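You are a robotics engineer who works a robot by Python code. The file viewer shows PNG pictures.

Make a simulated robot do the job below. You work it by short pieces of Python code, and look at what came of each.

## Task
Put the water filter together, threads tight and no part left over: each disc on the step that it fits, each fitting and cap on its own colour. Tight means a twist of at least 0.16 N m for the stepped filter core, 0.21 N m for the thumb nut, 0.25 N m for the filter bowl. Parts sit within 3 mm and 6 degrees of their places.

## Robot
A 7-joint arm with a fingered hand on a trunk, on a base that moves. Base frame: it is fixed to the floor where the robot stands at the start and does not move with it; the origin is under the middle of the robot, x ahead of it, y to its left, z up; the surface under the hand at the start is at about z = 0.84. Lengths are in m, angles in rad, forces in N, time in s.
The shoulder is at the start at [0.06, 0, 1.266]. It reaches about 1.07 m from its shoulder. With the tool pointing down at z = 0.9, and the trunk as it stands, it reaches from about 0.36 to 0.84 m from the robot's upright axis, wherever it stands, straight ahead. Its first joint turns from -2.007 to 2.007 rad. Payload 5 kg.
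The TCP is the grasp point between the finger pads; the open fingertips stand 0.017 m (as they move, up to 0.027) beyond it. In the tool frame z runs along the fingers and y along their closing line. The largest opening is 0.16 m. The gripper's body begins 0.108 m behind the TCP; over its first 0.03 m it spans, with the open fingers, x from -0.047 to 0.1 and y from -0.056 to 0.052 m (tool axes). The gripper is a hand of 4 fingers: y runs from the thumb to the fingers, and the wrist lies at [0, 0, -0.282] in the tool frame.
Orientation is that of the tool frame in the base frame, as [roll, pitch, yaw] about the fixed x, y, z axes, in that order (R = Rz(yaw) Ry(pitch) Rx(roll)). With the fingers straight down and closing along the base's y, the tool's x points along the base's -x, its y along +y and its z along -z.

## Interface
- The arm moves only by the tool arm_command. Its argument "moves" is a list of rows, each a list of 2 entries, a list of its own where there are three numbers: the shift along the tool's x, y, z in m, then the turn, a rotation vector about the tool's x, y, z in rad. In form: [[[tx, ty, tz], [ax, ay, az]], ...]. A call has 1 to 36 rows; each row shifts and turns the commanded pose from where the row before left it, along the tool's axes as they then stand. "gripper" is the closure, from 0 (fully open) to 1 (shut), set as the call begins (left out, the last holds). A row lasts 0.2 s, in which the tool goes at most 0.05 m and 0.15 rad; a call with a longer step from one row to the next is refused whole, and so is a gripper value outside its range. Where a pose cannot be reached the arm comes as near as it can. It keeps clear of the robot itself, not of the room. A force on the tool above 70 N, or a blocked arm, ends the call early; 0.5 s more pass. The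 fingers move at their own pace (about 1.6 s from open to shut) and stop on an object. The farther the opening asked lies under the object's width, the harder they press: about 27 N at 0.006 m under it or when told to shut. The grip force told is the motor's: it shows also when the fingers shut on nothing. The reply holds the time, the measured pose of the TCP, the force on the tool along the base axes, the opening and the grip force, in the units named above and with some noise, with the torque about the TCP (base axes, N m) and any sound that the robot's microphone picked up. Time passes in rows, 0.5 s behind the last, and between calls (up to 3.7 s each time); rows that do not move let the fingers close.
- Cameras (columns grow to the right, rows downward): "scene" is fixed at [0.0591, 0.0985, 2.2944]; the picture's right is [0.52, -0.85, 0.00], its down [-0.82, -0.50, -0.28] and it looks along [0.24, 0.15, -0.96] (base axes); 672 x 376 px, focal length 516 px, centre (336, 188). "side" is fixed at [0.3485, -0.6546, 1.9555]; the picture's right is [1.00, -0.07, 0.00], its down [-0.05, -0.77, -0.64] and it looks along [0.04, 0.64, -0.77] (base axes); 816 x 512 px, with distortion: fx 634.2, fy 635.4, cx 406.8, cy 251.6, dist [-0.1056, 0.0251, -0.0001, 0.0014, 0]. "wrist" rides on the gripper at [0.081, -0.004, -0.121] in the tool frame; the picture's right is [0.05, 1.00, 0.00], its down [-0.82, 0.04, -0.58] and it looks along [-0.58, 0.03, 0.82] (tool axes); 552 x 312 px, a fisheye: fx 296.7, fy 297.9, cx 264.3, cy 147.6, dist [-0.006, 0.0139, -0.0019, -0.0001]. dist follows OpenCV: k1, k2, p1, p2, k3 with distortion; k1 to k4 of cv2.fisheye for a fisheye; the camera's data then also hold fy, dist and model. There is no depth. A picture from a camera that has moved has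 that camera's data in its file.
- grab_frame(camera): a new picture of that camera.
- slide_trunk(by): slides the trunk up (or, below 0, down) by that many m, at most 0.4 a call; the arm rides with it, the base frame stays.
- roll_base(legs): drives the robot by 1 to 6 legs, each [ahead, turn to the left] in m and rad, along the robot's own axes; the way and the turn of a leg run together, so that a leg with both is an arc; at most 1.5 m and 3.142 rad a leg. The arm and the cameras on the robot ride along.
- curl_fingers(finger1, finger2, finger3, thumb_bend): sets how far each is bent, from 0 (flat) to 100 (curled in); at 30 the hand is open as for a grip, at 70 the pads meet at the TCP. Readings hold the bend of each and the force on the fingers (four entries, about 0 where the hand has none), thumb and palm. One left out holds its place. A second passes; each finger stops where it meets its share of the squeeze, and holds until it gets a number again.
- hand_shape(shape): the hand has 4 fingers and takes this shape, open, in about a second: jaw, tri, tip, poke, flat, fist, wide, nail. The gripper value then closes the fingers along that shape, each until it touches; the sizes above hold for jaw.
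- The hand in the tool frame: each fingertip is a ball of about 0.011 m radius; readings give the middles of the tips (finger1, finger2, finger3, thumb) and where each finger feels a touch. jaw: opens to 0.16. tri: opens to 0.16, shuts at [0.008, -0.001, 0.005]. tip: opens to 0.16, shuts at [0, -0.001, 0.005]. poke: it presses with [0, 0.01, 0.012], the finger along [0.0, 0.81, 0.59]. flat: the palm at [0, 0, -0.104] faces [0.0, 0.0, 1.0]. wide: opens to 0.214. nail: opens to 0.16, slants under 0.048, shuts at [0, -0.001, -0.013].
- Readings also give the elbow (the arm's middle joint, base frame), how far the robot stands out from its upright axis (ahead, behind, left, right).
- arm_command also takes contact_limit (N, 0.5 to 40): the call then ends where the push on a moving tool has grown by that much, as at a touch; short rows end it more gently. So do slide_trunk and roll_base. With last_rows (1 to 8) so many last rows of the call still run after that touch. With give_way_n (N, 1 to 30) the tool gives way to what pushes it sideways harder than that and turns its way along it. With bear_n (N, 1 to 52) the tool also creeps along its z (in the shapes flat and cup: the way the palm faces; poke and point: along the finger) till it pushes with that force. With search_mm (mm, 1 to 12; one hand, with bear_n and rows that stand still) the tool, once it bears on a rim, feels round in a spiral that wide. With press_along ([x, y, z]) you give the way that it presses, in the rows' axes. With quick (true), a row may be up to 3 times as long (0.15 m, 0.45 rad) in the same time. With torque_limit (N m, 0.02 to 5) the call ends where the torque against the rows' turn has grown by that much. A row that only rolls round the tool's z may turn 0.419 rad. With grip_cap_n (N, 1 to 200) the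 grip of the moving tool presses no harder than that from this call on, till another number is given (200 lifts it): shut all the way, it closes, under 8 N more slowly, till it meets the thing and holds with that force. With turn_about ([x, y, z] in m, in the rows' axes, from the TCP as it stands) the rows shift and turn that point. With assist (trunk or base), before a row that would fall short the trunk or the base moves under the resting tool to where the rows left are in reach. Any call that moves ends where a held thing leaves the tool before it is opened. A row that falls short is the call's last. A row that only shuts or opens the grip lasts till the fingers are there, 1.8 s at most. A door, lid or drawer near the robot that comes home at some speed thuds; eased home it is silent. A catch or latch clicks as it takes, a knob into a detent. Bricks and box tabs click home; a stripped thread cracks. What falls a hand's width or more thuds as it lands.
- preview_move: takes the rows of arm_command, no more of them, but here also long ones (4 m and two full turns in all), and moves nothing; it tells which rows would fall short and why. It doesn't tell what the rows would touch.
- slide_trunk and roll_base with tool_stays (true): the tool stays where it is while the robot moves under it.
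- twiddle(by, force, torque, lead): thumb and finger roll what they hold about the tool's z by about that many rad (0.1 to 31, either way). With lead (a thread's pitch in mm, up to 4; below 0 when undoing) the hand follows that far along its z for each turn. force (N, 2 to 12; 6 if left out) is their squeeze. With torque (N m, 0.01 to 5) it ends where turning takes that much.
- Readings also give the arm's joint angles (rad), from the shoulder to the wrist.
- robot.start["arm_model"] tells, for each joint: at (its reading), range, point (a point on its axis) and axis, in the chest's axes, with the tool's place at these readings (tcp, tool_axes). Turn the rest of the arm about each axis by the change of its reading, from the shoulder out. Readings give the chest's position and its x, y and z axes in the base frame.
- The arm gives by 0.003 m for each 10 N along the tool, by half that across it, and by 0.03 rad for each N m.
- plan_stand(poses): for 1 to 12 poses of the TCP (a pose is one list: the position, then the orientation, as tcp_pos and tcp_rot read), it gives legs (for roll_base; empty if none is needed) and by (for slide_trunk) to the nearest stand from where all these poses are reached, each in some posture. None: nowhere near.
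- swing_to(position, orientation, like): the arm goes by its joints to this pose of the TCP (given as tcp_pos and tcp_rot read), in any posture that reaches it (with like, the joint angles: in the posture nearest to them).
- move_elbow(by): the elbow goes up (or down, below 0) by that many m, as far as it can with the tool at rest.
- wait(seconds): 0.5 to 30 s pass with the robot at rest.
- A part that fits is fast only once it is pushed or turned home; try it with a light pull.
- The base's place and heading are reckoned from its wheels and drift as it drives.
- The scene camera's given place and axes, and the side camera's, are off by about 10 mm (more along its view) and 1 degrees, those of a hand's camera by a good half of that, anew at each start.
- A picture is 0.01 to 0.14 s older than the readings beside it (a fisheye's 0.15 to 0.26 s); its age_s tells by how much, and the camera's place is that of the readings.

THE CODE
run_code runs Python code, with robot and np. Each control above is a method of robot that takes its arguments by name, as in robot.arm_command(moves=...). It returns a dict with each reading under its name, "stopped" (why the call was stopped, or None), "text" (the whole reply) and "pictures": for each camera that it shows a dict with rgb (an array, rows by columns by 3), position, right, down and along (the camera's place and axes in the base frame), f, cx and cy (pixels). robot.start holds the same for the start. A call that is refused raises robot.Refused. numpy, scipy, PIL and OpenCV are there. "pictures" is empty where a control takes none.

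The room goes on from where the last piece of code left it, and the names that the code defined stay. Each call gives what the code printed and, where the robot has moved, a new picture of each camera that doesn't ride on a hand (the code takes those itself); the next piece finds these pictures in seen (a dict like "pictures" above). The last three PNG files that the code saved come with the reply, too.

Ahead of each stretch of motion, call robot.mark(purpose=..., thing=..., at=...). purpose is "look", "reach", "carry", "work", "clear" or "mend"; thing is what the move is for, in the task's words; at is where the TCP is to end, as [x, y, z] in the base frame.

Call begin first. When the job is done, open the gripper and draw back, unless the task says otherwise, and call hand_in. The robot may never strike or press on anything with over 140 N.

Request:
begin()

```text
The code runs in /workdir/runs/start0.
clock: 0.0
tcp_pos: [0.4093, 0.3586, 1.0807]
tcp_rot: [-3.141, 0.001, 3.141]
contact_force: [-0.2, 0.7, -0.1]
moment: [0.03, -0.01, -0.01]
opening: 0.16
grasp_force: 0.1
shape: jaw
bend: [30.0, 30.0, 30.0, 30.0]
finger forces: [0.0, 0.0, 0.0, 0.1, 0.1, 0.0]
fingertips: [[0.0299, 0.0895, 0.0075], [-0.0005, 0.0897, 0.0069], [-0.0297, 0.0903, 0.0059], [-0.0003, -0.0921, 0.0034]]
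joint angles: [-0.52, 0.428, 0.332, 1.925, -0.44, 0.953, -0.873]
elbow: [0.2211, 0.1073, 1.6037]
trunk travel left (down, up): [-0.875, 0.115]
robot x, y, heading: [-0.0012, 0.0051, 0.001]
stands out: [0.476, 0.302, 0.461, 0.345]
chest position: [0.0006, 0.0004, 1.2667]
chest axes: [[1.0, 0.0, 0.0], [0.0, 1.0, -0.0002], [0.0, 0.0002, 1.0]]
at 0 s; pictures: scene, side
```

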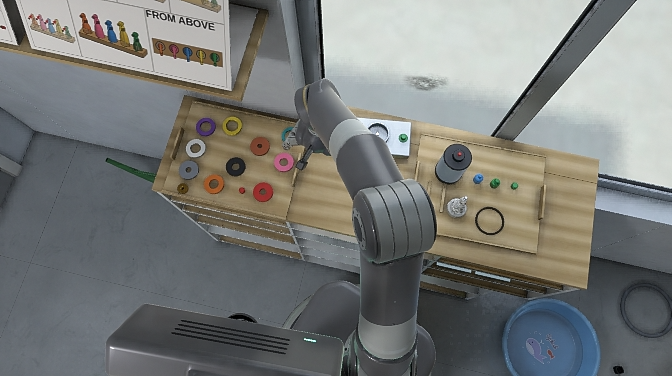

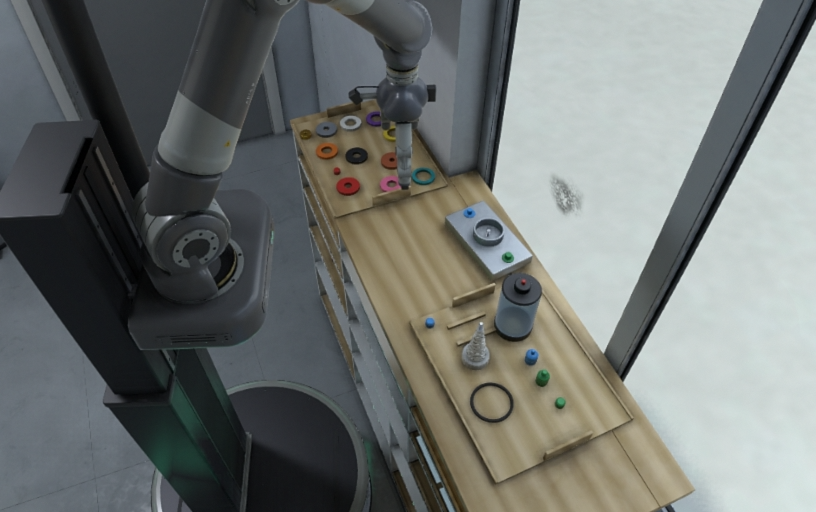

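```python
from PIL import Image
import cv2
print(robot.start.keys())
print(robot.start['arm_model'])
for k,v in robot.start['pictures'].items():
    print(k,{a:b for a,b in v.items() if a!='rgb'})
def save(name,rgb,box=None,s=3):
    im=Image.fromarray(rgb)
    if box: im=im.crop(box)
    im=im.resize((int(im.width*s),int(im.height*s)),Image.LANCZOS); im.save(name)
w=robot.grab_frame(camera='wrist')
print(w.keys())
print({a:b for a,b in w.items() if a not in('rgb','pictures')})
P=robot.start['pictures']
save('a.png',P['scene']['rgb'],(0,0,336,220),4)
save('b.png',P['side']['rgb'],(390,180,660,480),4)
```

```text
dict_keys(['stopped', 'text', 'clock', 'tcp_pos', 'tcp_rot', 'contact_force', 'moment', 'opening', 'grasp_force', 'shape', 'bend', 'finger forces', 'fingertips', 'joint angles', 'elbow', 'trunk travel left (down, up)', 'robot x, y, heading', 'stands out', 'chest position', 'chest axes', 'pictures', 'arm_model'])
{'at': [-0.52028, 0.42795, 0.33109, 1.9258, -0.43895, 0.9533, -0.87179], 'range': [[-1.95477, 1.95477], [-0.31416, 2.70526], [-2.56563, 2.56563], [0.03491, 2.56563], [-2.86234, 2.86234], [-2.86234, 2.86234], [-3.00197, 3.00197]], 'point': [[0.06, -0.0002, -0.0999], [0.06, -0.0002, 0.0001], [0.1017, 0.0237, 0.1057], [0.2224, 0.1076, 0.3366], [0.297, 0.1997, 0.2788], [0.4102, 0.3585, 0.0959], [0.4102, 0.3585, 0.0259]], 'axis': [[0.0, 0.0002, -1.0], [-0.4971, 0.8677, 0.0001], [0.3601, 0.2062, 0.9098], [-0.7268, 0.6735, 0.135], [0.4233, 0.5939, -0.6842], [-0.5571, 0.663, -0.5001], [0.0001, 0.0002, -1.0]], 'slides': [False, False, False, False, False, False, False], 'tcp': [0.4102, 0.3585, -0.1858], 'tool_axes': [[-1.0, 0.0, -0.0001], [0.0, 1.0, 0.0002], [0.0001, 0.0002, -1.0]]}
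scene {'position': array([0.0591, 0.0985, 2.2944]), 'right': array([ 0.5209, -0.8536,  0.    ]), 'down': array([-0.8188, -0.4996, -0.2829]), 'along': array([ 0.2415,  0.1473, -0.9592]), 'f': 516.5, 'cx': 336.0, 'cy': 188.0, 'age_s': 0.054}
wrist {'position': array([0.3282, 0.3544, 1.2019]), 'right': array([-5.120e-02,  9.987e-01, -1.000e-04]), 'down': array([0.8143, 0.0417, 0.579 ]), 'along': array([ 0.5783,  0.0296, -0.8153]), 'f': 296.7, 'cx': 264.3, 'cy': 147.6, 'fy': 297.9, 'dist': array([-0.006 ,  0.0139, -0.0019, -0.0001]), 'model': 'fisheye', 'age_s': 0.179}
side {'position': array([ 0.3485, -0.6546,  1.9555]), 'right': array([ 0.9979, -0.0655,  0.    ]), 'down': array([-0.0504, -0.7668, -0.6399]), 'along': array([ 0.0419,  0.6386, -0.7684]), 'f': 634.2, 'cx': 406.8, 'cy': 251.6, 'fy': 635.4, 'dist': array([-1.056e-01,  2.510e-02, -1.000e-04,  1.400e-03,  0.000e+00]), 'model': 'radial', 'age_s': 0.041}
dict_keys(['stopped', 'text', 'taken', 'pictures'])
{'stopped': None, 'text': 'taken', 'taken': ''}
at 0 s; pictures: a.png, b.png
```

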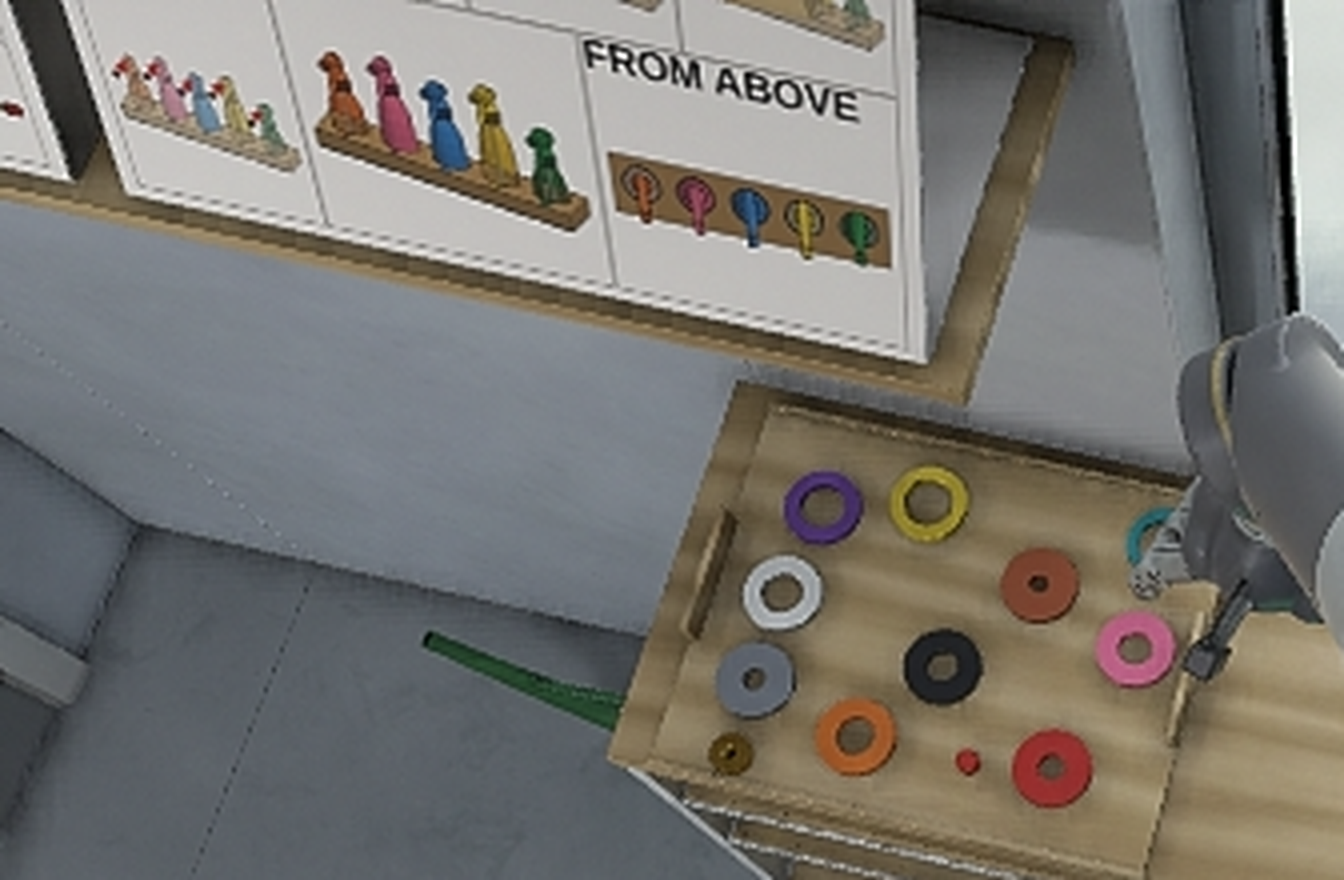

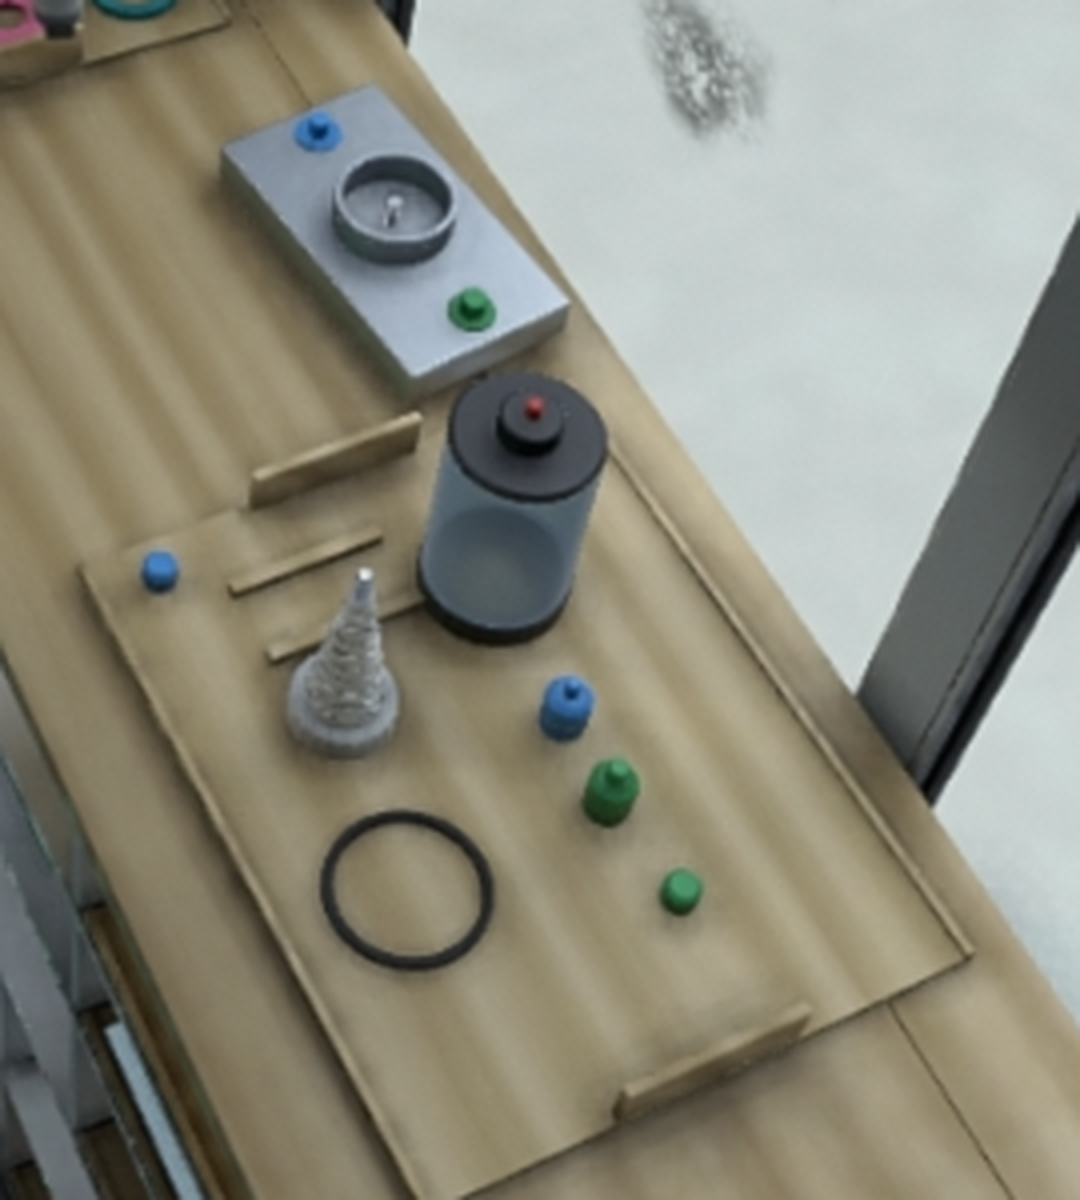

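```python
w=robot.grab_frame(camera='wrist')['pictures']['wrist']
save('a.png',w['rgb'],None,2.5)
save('b.png',P['side']['rgb'],(280,85,480,225),6)
save('c.png',P['scene']['rgb'],(350,100,570,270),6)
```

```text
at 0 s; pictures: a.png, b.png, c.png
```

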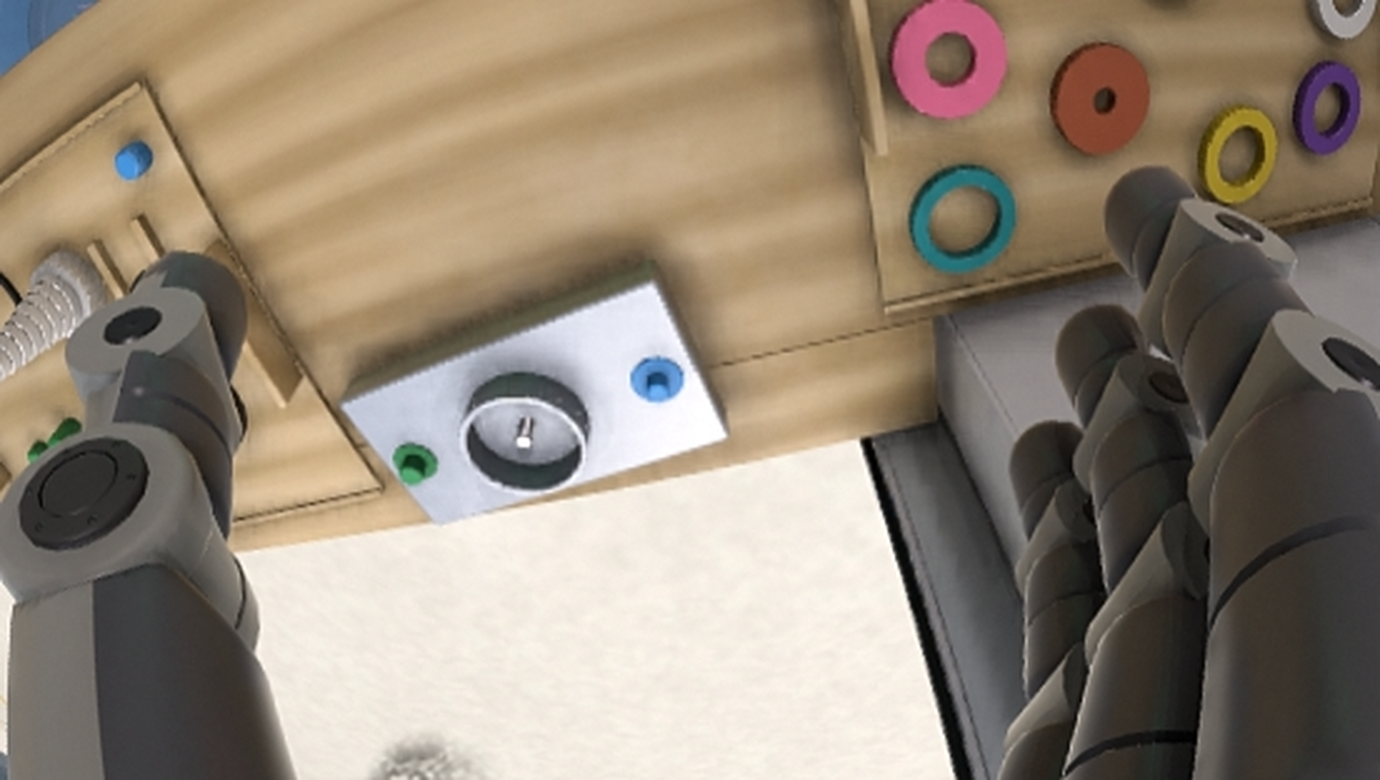

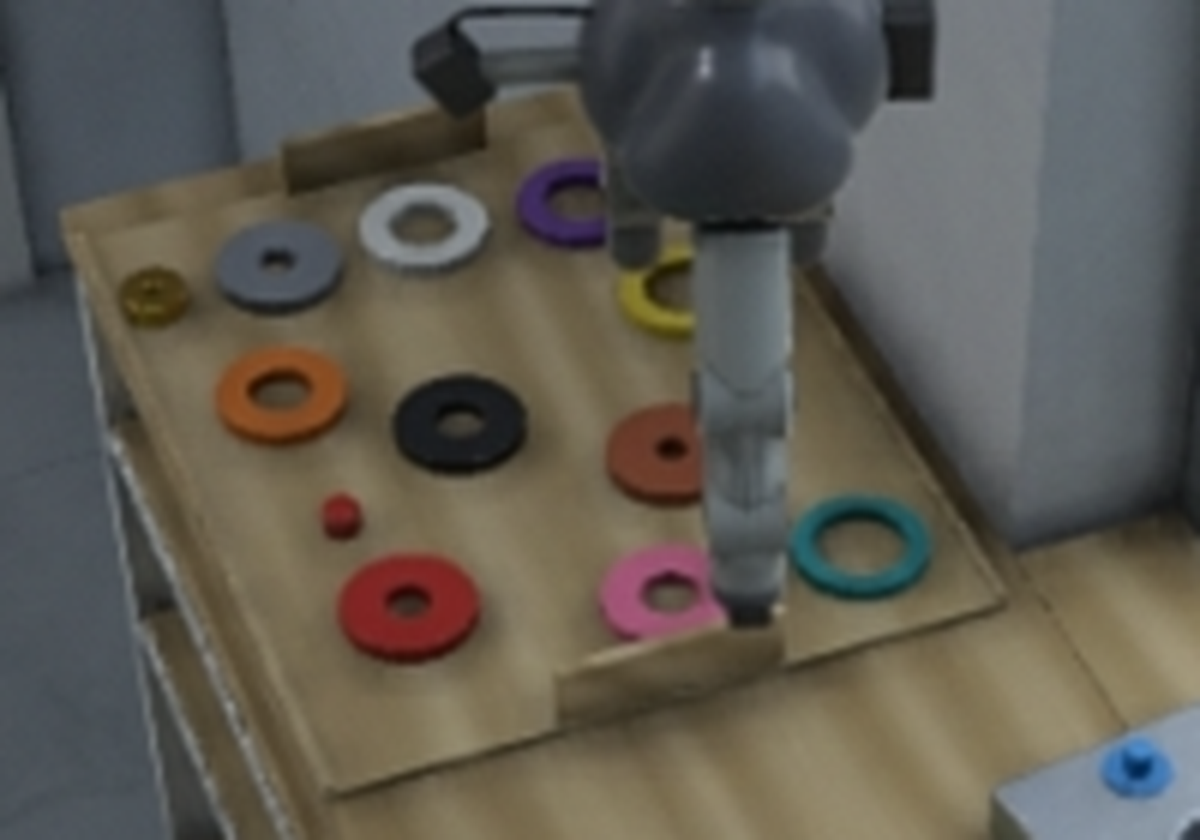

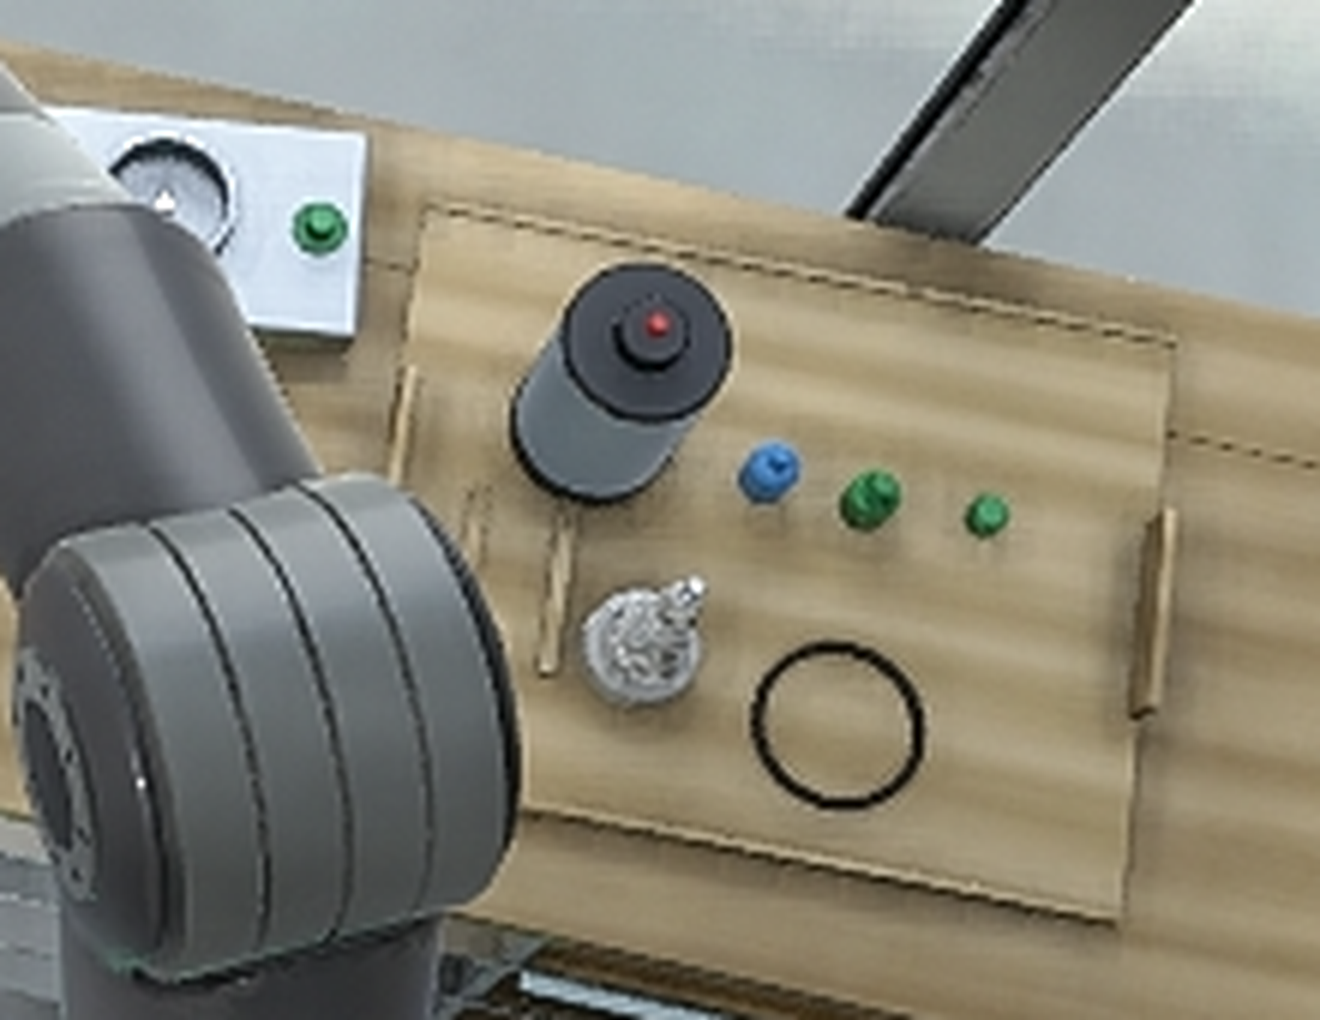

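```python
from scipy.spatial.transform import Rotation as Rot
from scipy.optimize import least_squares
np.set_printoptions(precision=4,suppress=True,linewidth=160)
def grab(cam,n=1):
    acc=None
    for i in range(n):
        p=robot.grab_frame(camera=cam)['pictures'][cam]
        acc=p['rgb'].astype(np.float32) if acc is None else acc+p['rgb']
    p=dict(p); p['f32']=acc/n; p['rgb']=np.clip(acc/n+.5,0,255).astype(np.uint8)
    return p
def camR(c): 
    M=np.array([c['right'],c['down'],c['along']]).T
    U,S,Vt=np.linalg.svd(M); return U@Vt
def proj_c(c,Xc):
    Xc=np.atleast_2d(Xc)
    f=c['f'];fy=c.get('fy',f);m=c.get('model')
    if m=='fisheye':
        r=np.hypot(Xc[:,0],Xc[:,1])+1e-12;th=np.arctan2(r,Xc[:,2]);k=c['dist']
        td=th*(1+k[0]*th**2+k[1]*th**4+k[2]*th**6+k[3]*th**8)
        x=Xc[:,0]/r*td;y=Xc[:,1]/r*td
    else:
        x=Xc[:,0]/Xc[:,2];y=Xc[:,1]/Xc[:,2]
        if m=='radial':
            k1,k2,p1,p2,k3=c['dist'];r2=x*x+y*y;d=1+k1*r2+k2*r2**2+k3*r2**3
            x,y=x*d+2*p1*x*y+p2*(r2+2*x*x),y*d+p1*(r2+2*y*y)+2*p2*x*y
    return np.stack([f*x+c['cx'],fy*y+c['cy']],1)
def proj(c,X):
    return proj_c(c,(np.atleast_2d(X)-c['position'])@camR(c))
def ray_c(c,uv):
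    uv=np.atleast_2d(np.array(uv,float))
    f=c['f'];fy=c.get('fy',f);m=c.get('model')
    K=np.array([[f,0,c['cx']],[0,fy,c['cy']],[0,0,1]])
    if m=='fisheye':
        x=(uv[:,0]-c['cx'])/f;y=(uv[:,1]-c['cy'])/fy;td=np.hypot(x,y)+1e-12;th=td.copy();k=c['dist']
        for i in range(20): th=td/(1+k[0]*th**2+k[1]*th**4+k[2]*th**6+k[3]*th**8)
        return np.stack([x/td*np.sin(th),y/td*np.sin(th),np.cos(th)],1)
    if m=='radial': xy=cv2.undistortPoints(uv.reshape(-1,1,2),K,np.array(c['dist'])).reshape(-1,2)
    else: xy=(uv-[c['cx'],c['cy']])/f
    d=np.c_[xy,np.ones(len(xy))];return d/np.linalg.norm(d,axis=1)[:,None]
def ray(c,uv): return ray_c(c,uv)@camR(c).T
def onz(c,uv,z):
    d=ray(c,uv);t=(z-c['position'][2])/d[:,2];return (c['position']+d*t[:,None]).squeeze()
def tri(obs):
    A=np.zeros((3,3));b=np.zeros(3)
    for c,uv in obs:
        d=ray(c,uv)[0];M=np.eye(3)-np.outer(d,d);A+=M;b+=M@c['position']
    X=np.linalg.solve(A,b)
    return X,[np.round(proj(c,X)[0]-uv,1) for c,uv in obs]
S0=grab('scene',12);D0=grab('side',12);W0=grab('wrist',12)
from PIL import ImageDraw
def crop(name,c,box,s,pts=None,grid=10):
    im=Image.fromarray(c['rgb'] if isinstance(c,dict) else c).crop(box)
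    im=im.resize((int(im.width*s),int(im.height*s)),Image.BICUBIC);d=ImageDraw.Draw(im)
    if grid:
        for x in range((box[0]//grid+1)*grid,box[2],grid):
            X=(x-box[0]+.5)*s;d.line([(X,0),(X,8)],fill=(255,255,0));d.text((X+2,8),str(x),fill=(255,255,0))
        for y in range((box[1]//grid+1)*grid,box[3],grid):
            Y=(y-box[1]+.5)*s;d.line([(0,Y),(8,Y)],fill=(255,255,0));d.text((10,Y-5),str(y),fill=(255,255,0))
    if pts is not None:
        for p in np.atleast_2d(pts):
            X=(p[0]-box[0]+.5)*s;Y=(p[1]-box[1]+.5)*s;d.ellipse([X-1.5,Y-1.5,X+1.5,Y+1.5],fill=(255,0,255))
    im.save(name)
crop('a.png',D0,(435,190,555,290),10)
crop('b.png',D0,(440,265,580,430),8)
crop('c.png',W0,(120,90,310,220),7)
```

```text
at 0 s; pictures: a.png, b.png, c.png
```

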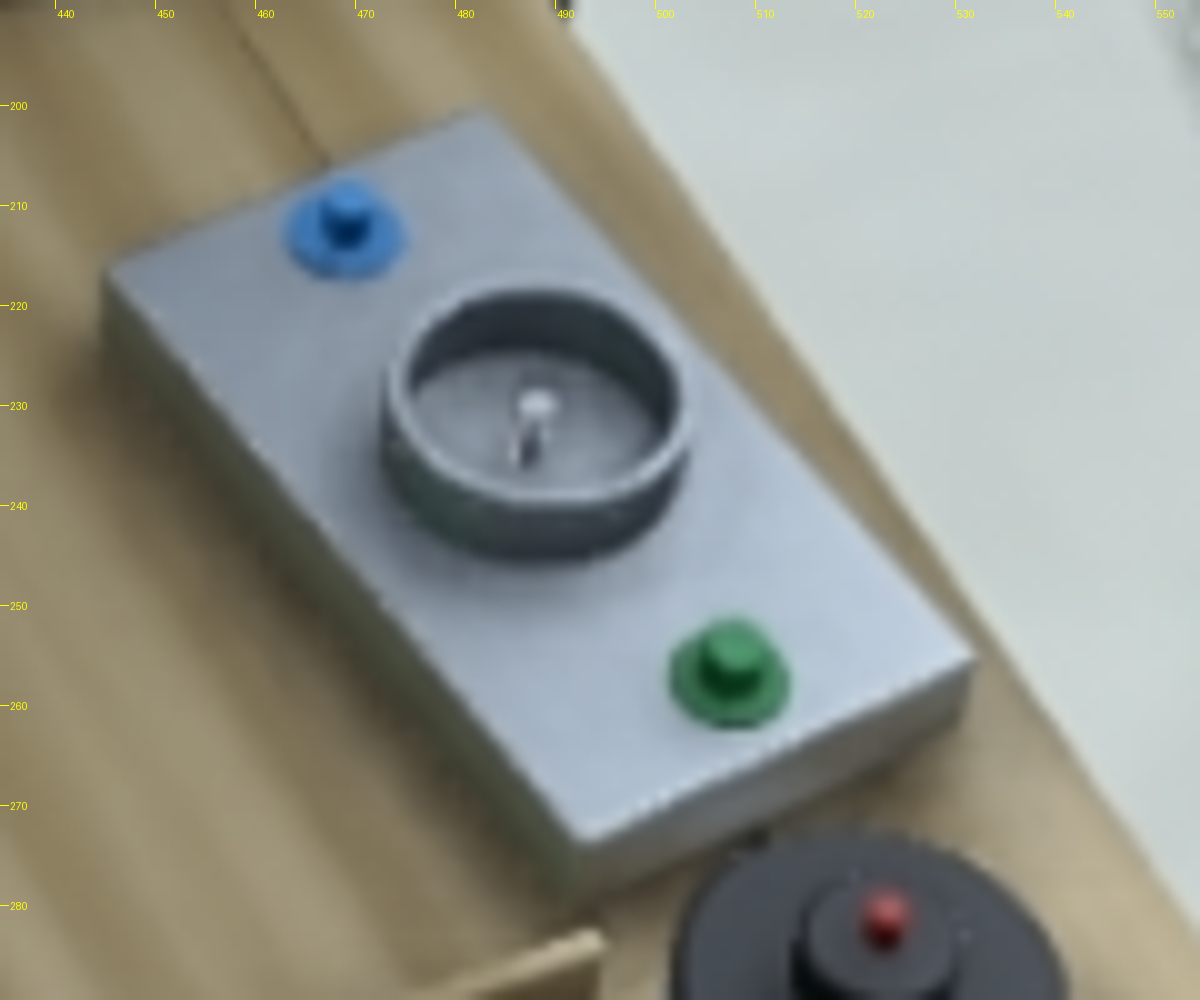

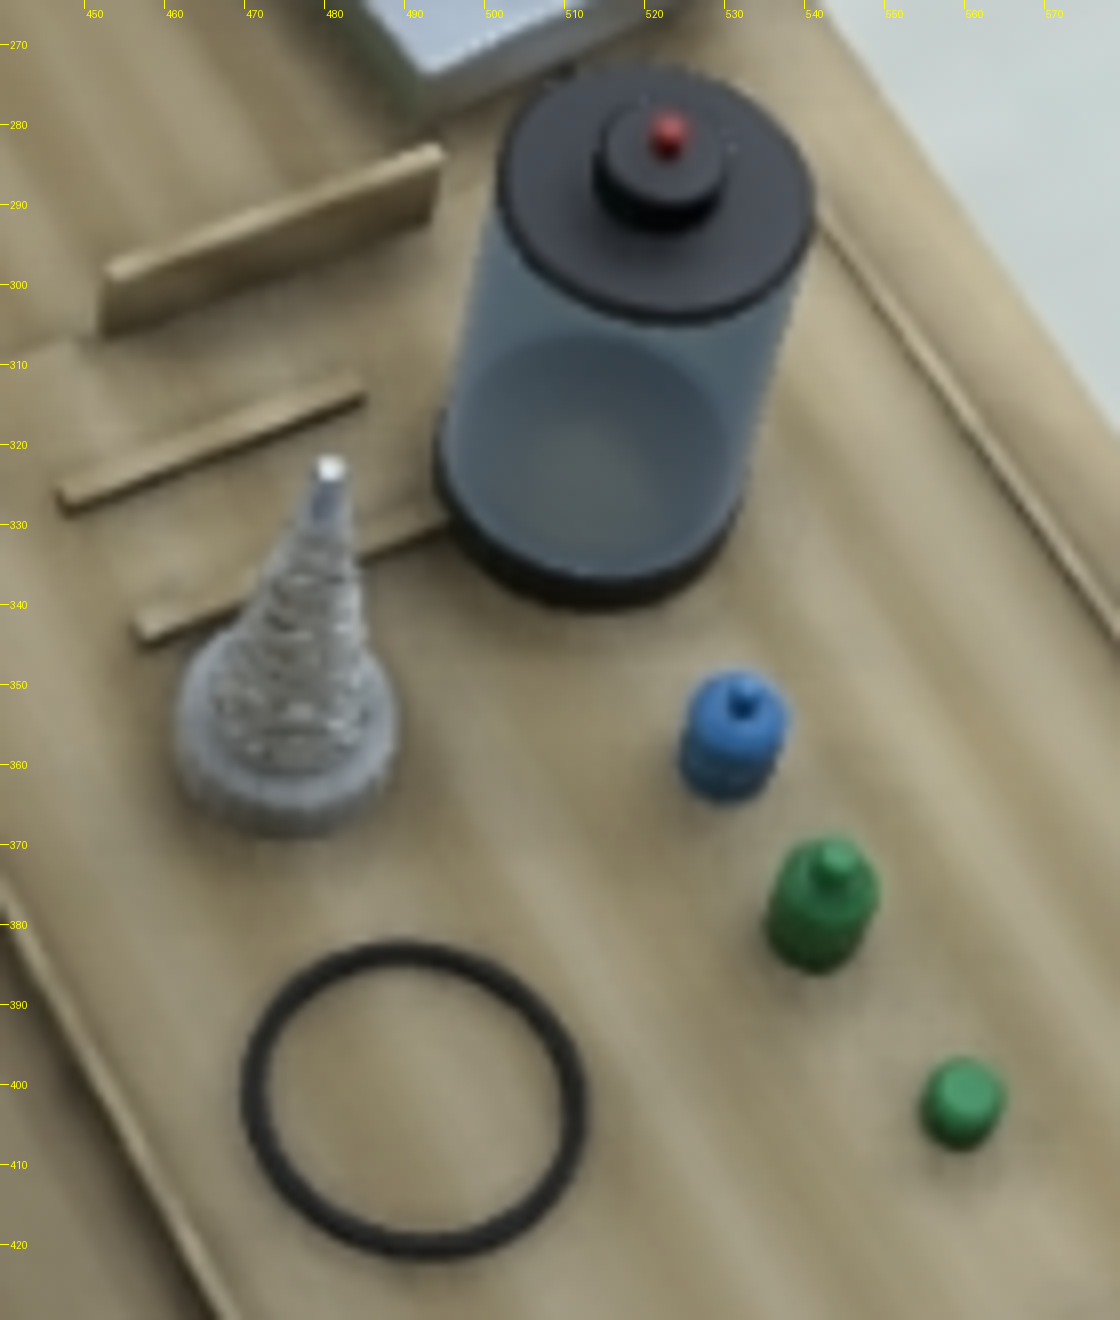

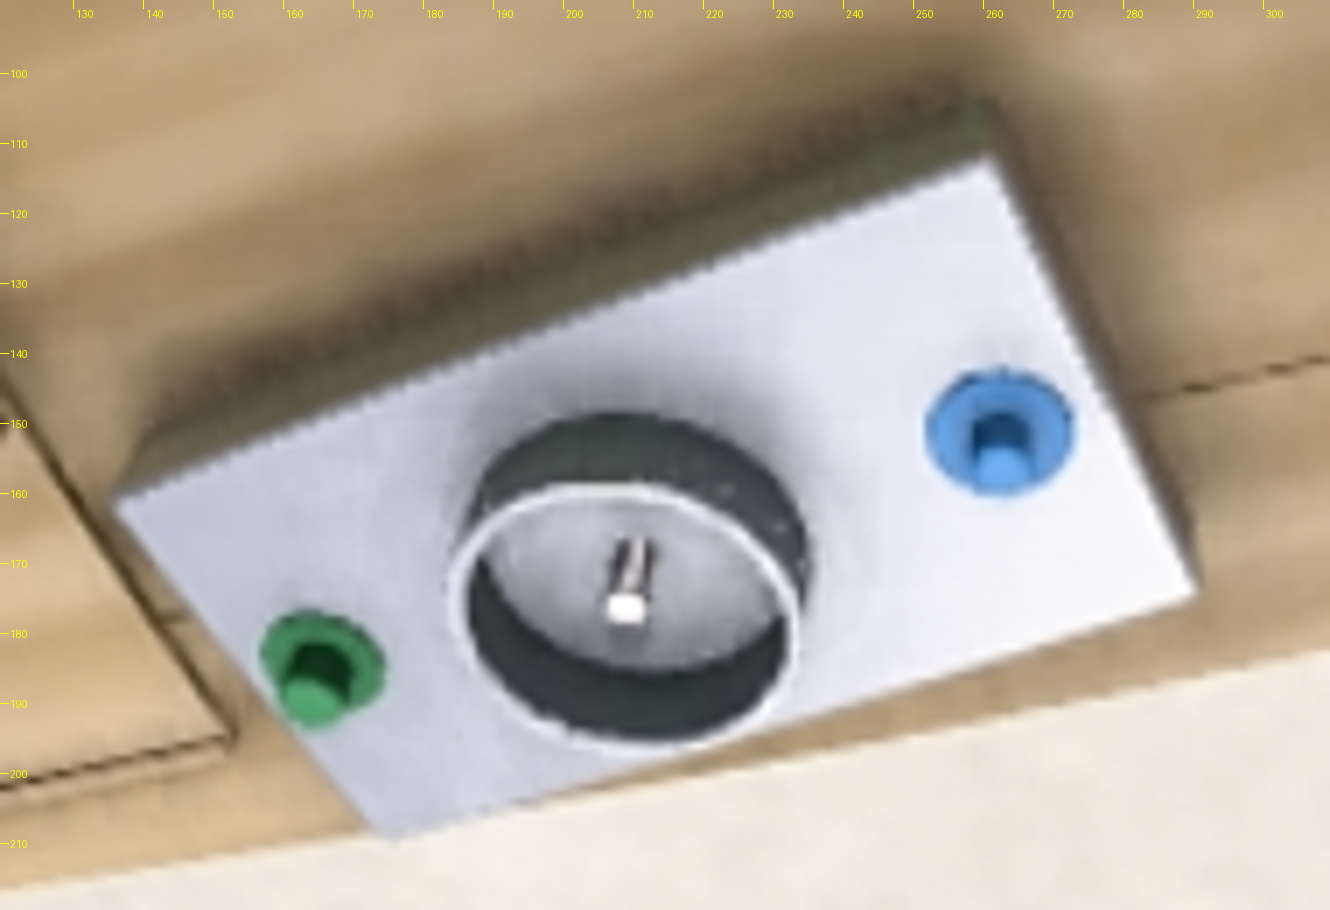

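```python
crop('a.png',S0,(360,110,530,245),8)
crop('b.png',S0,(165,105,305,215),9)
crop('c.png',W0,(330,0,552,135),6)
```

```text
at 0 s; pictures: a.png, b.png, c.png
```

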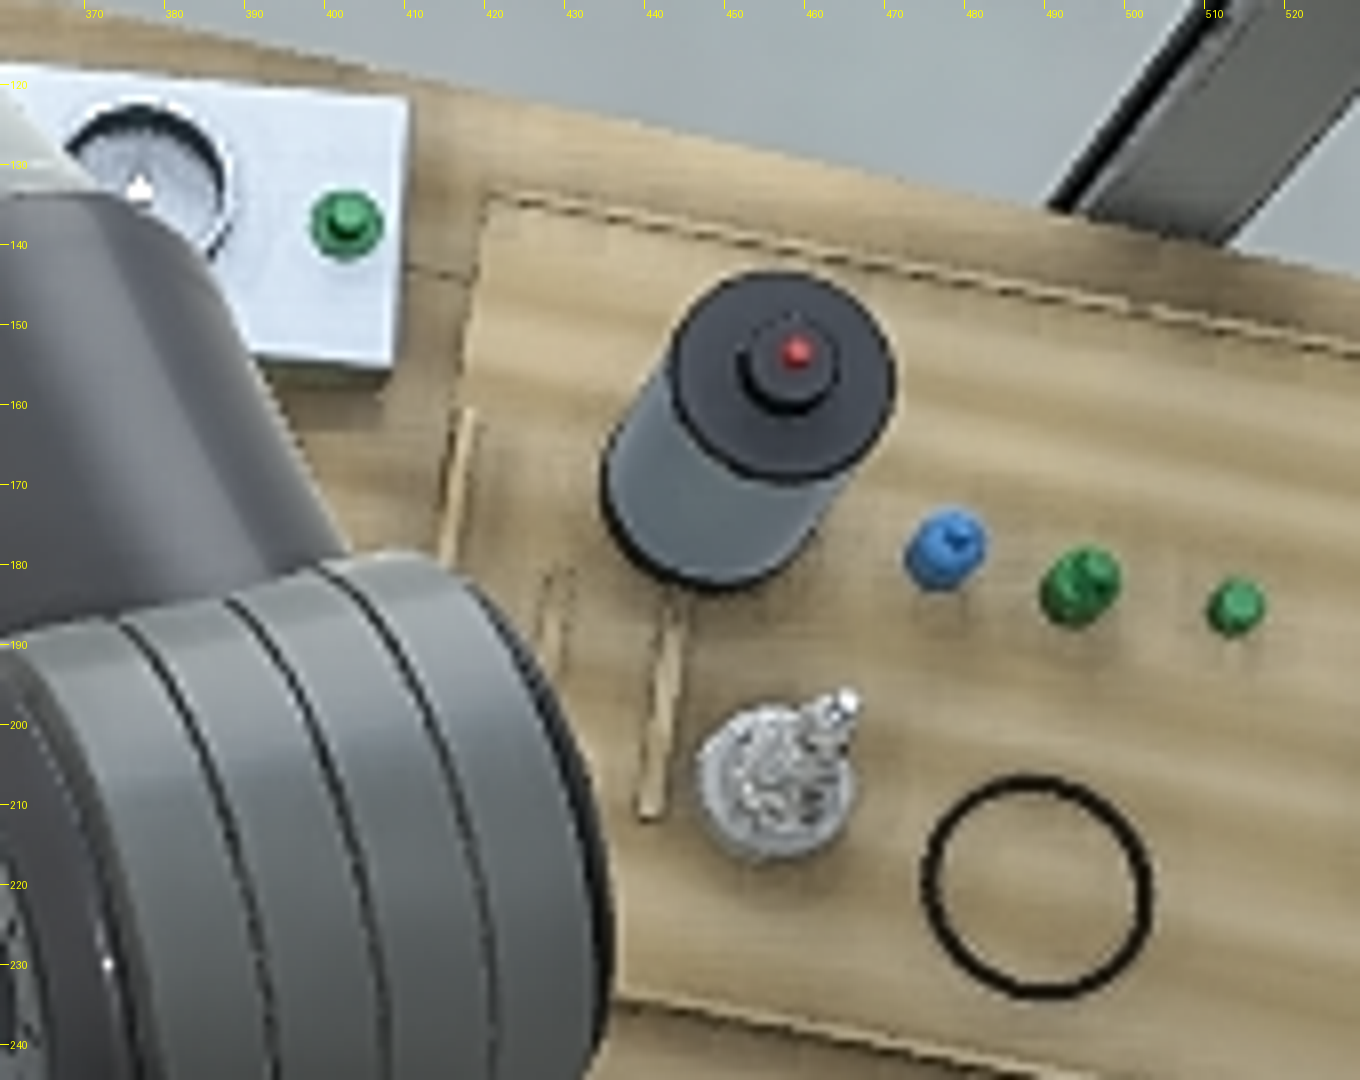

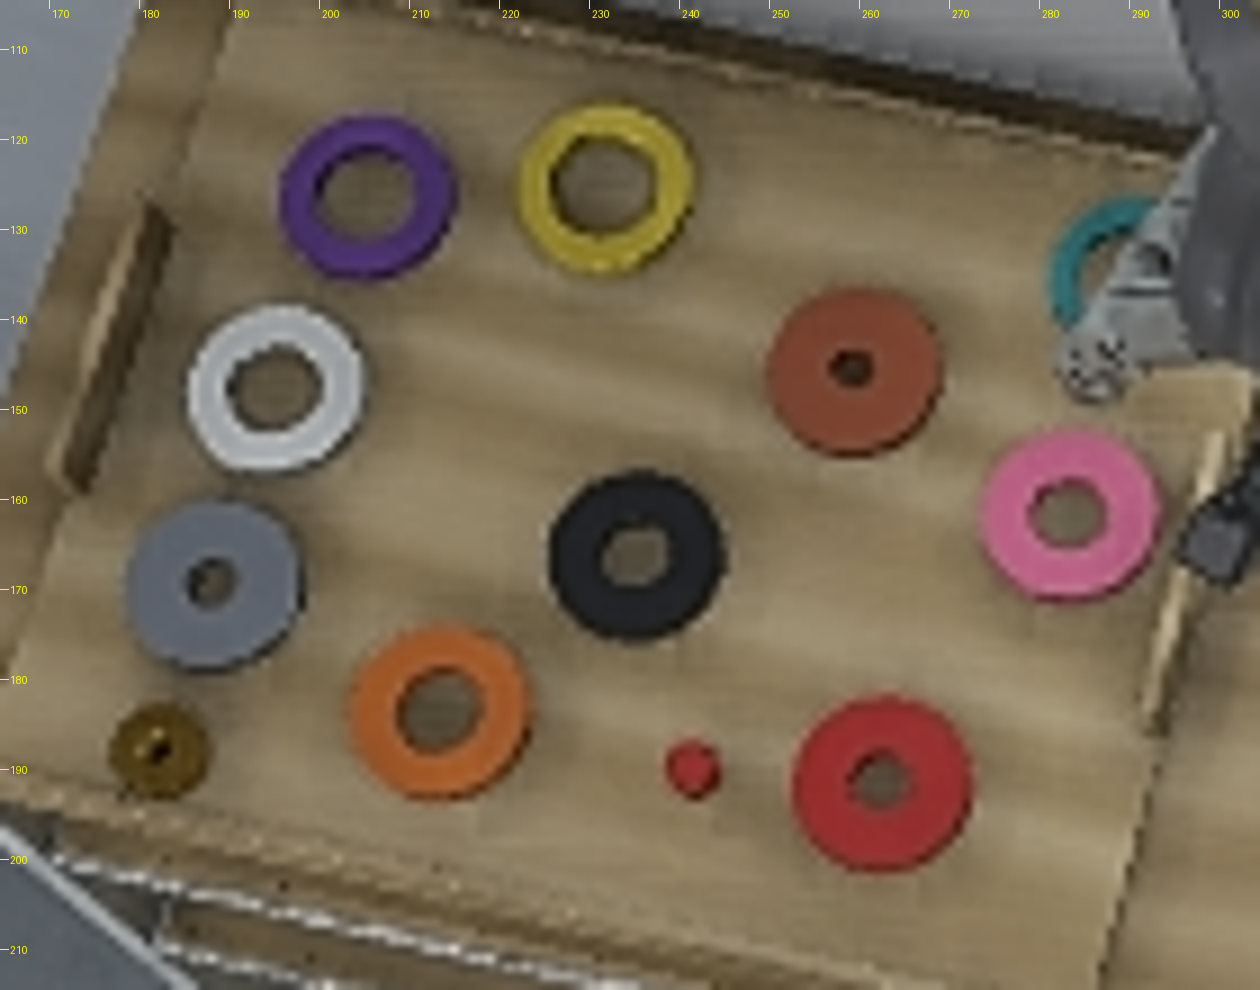

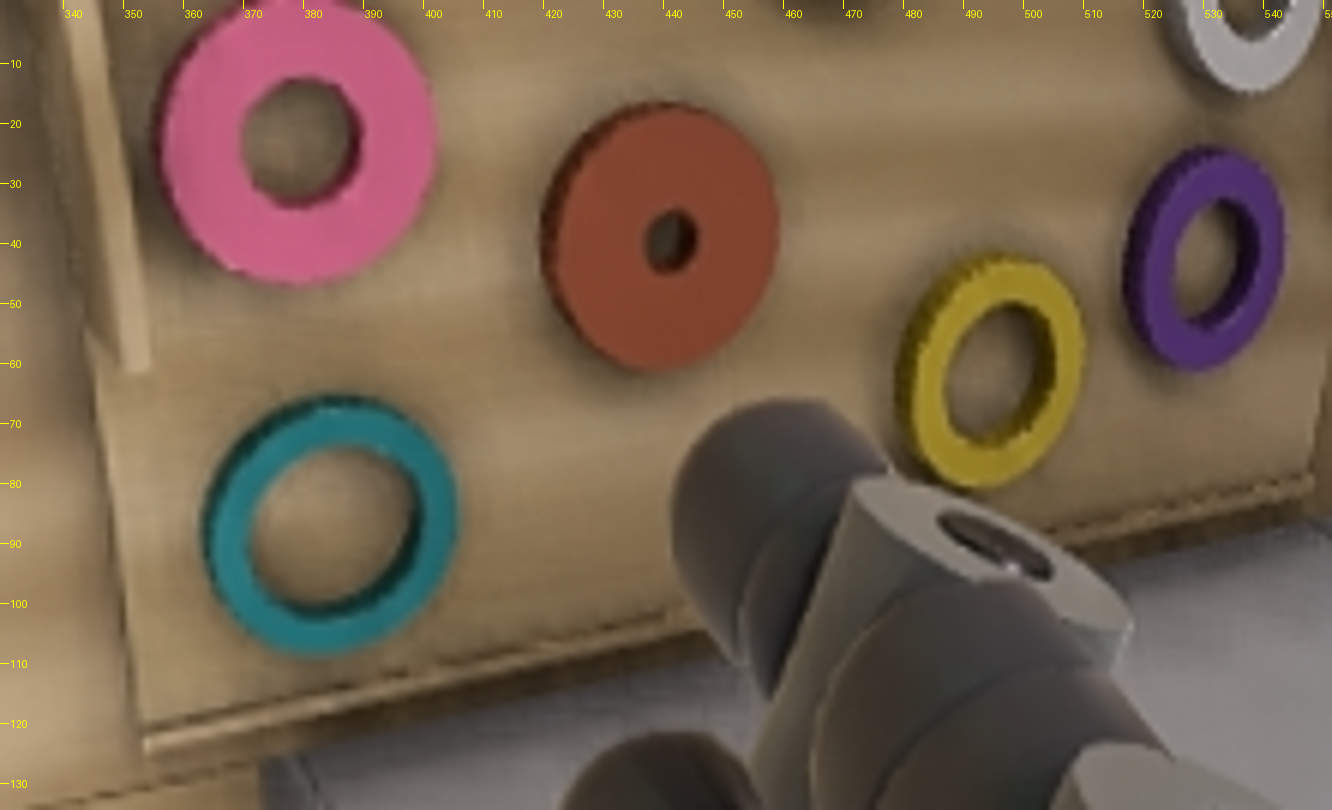

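```python
crop('a.png',D0,(290,100,450,220),8)
crop('b.png',W0,(0,20,160,220),6)
crop('c.png',D0,(400,290,500,380),10)
```

```text
at 0 s; pictures: a.png, b.png, c.png
```

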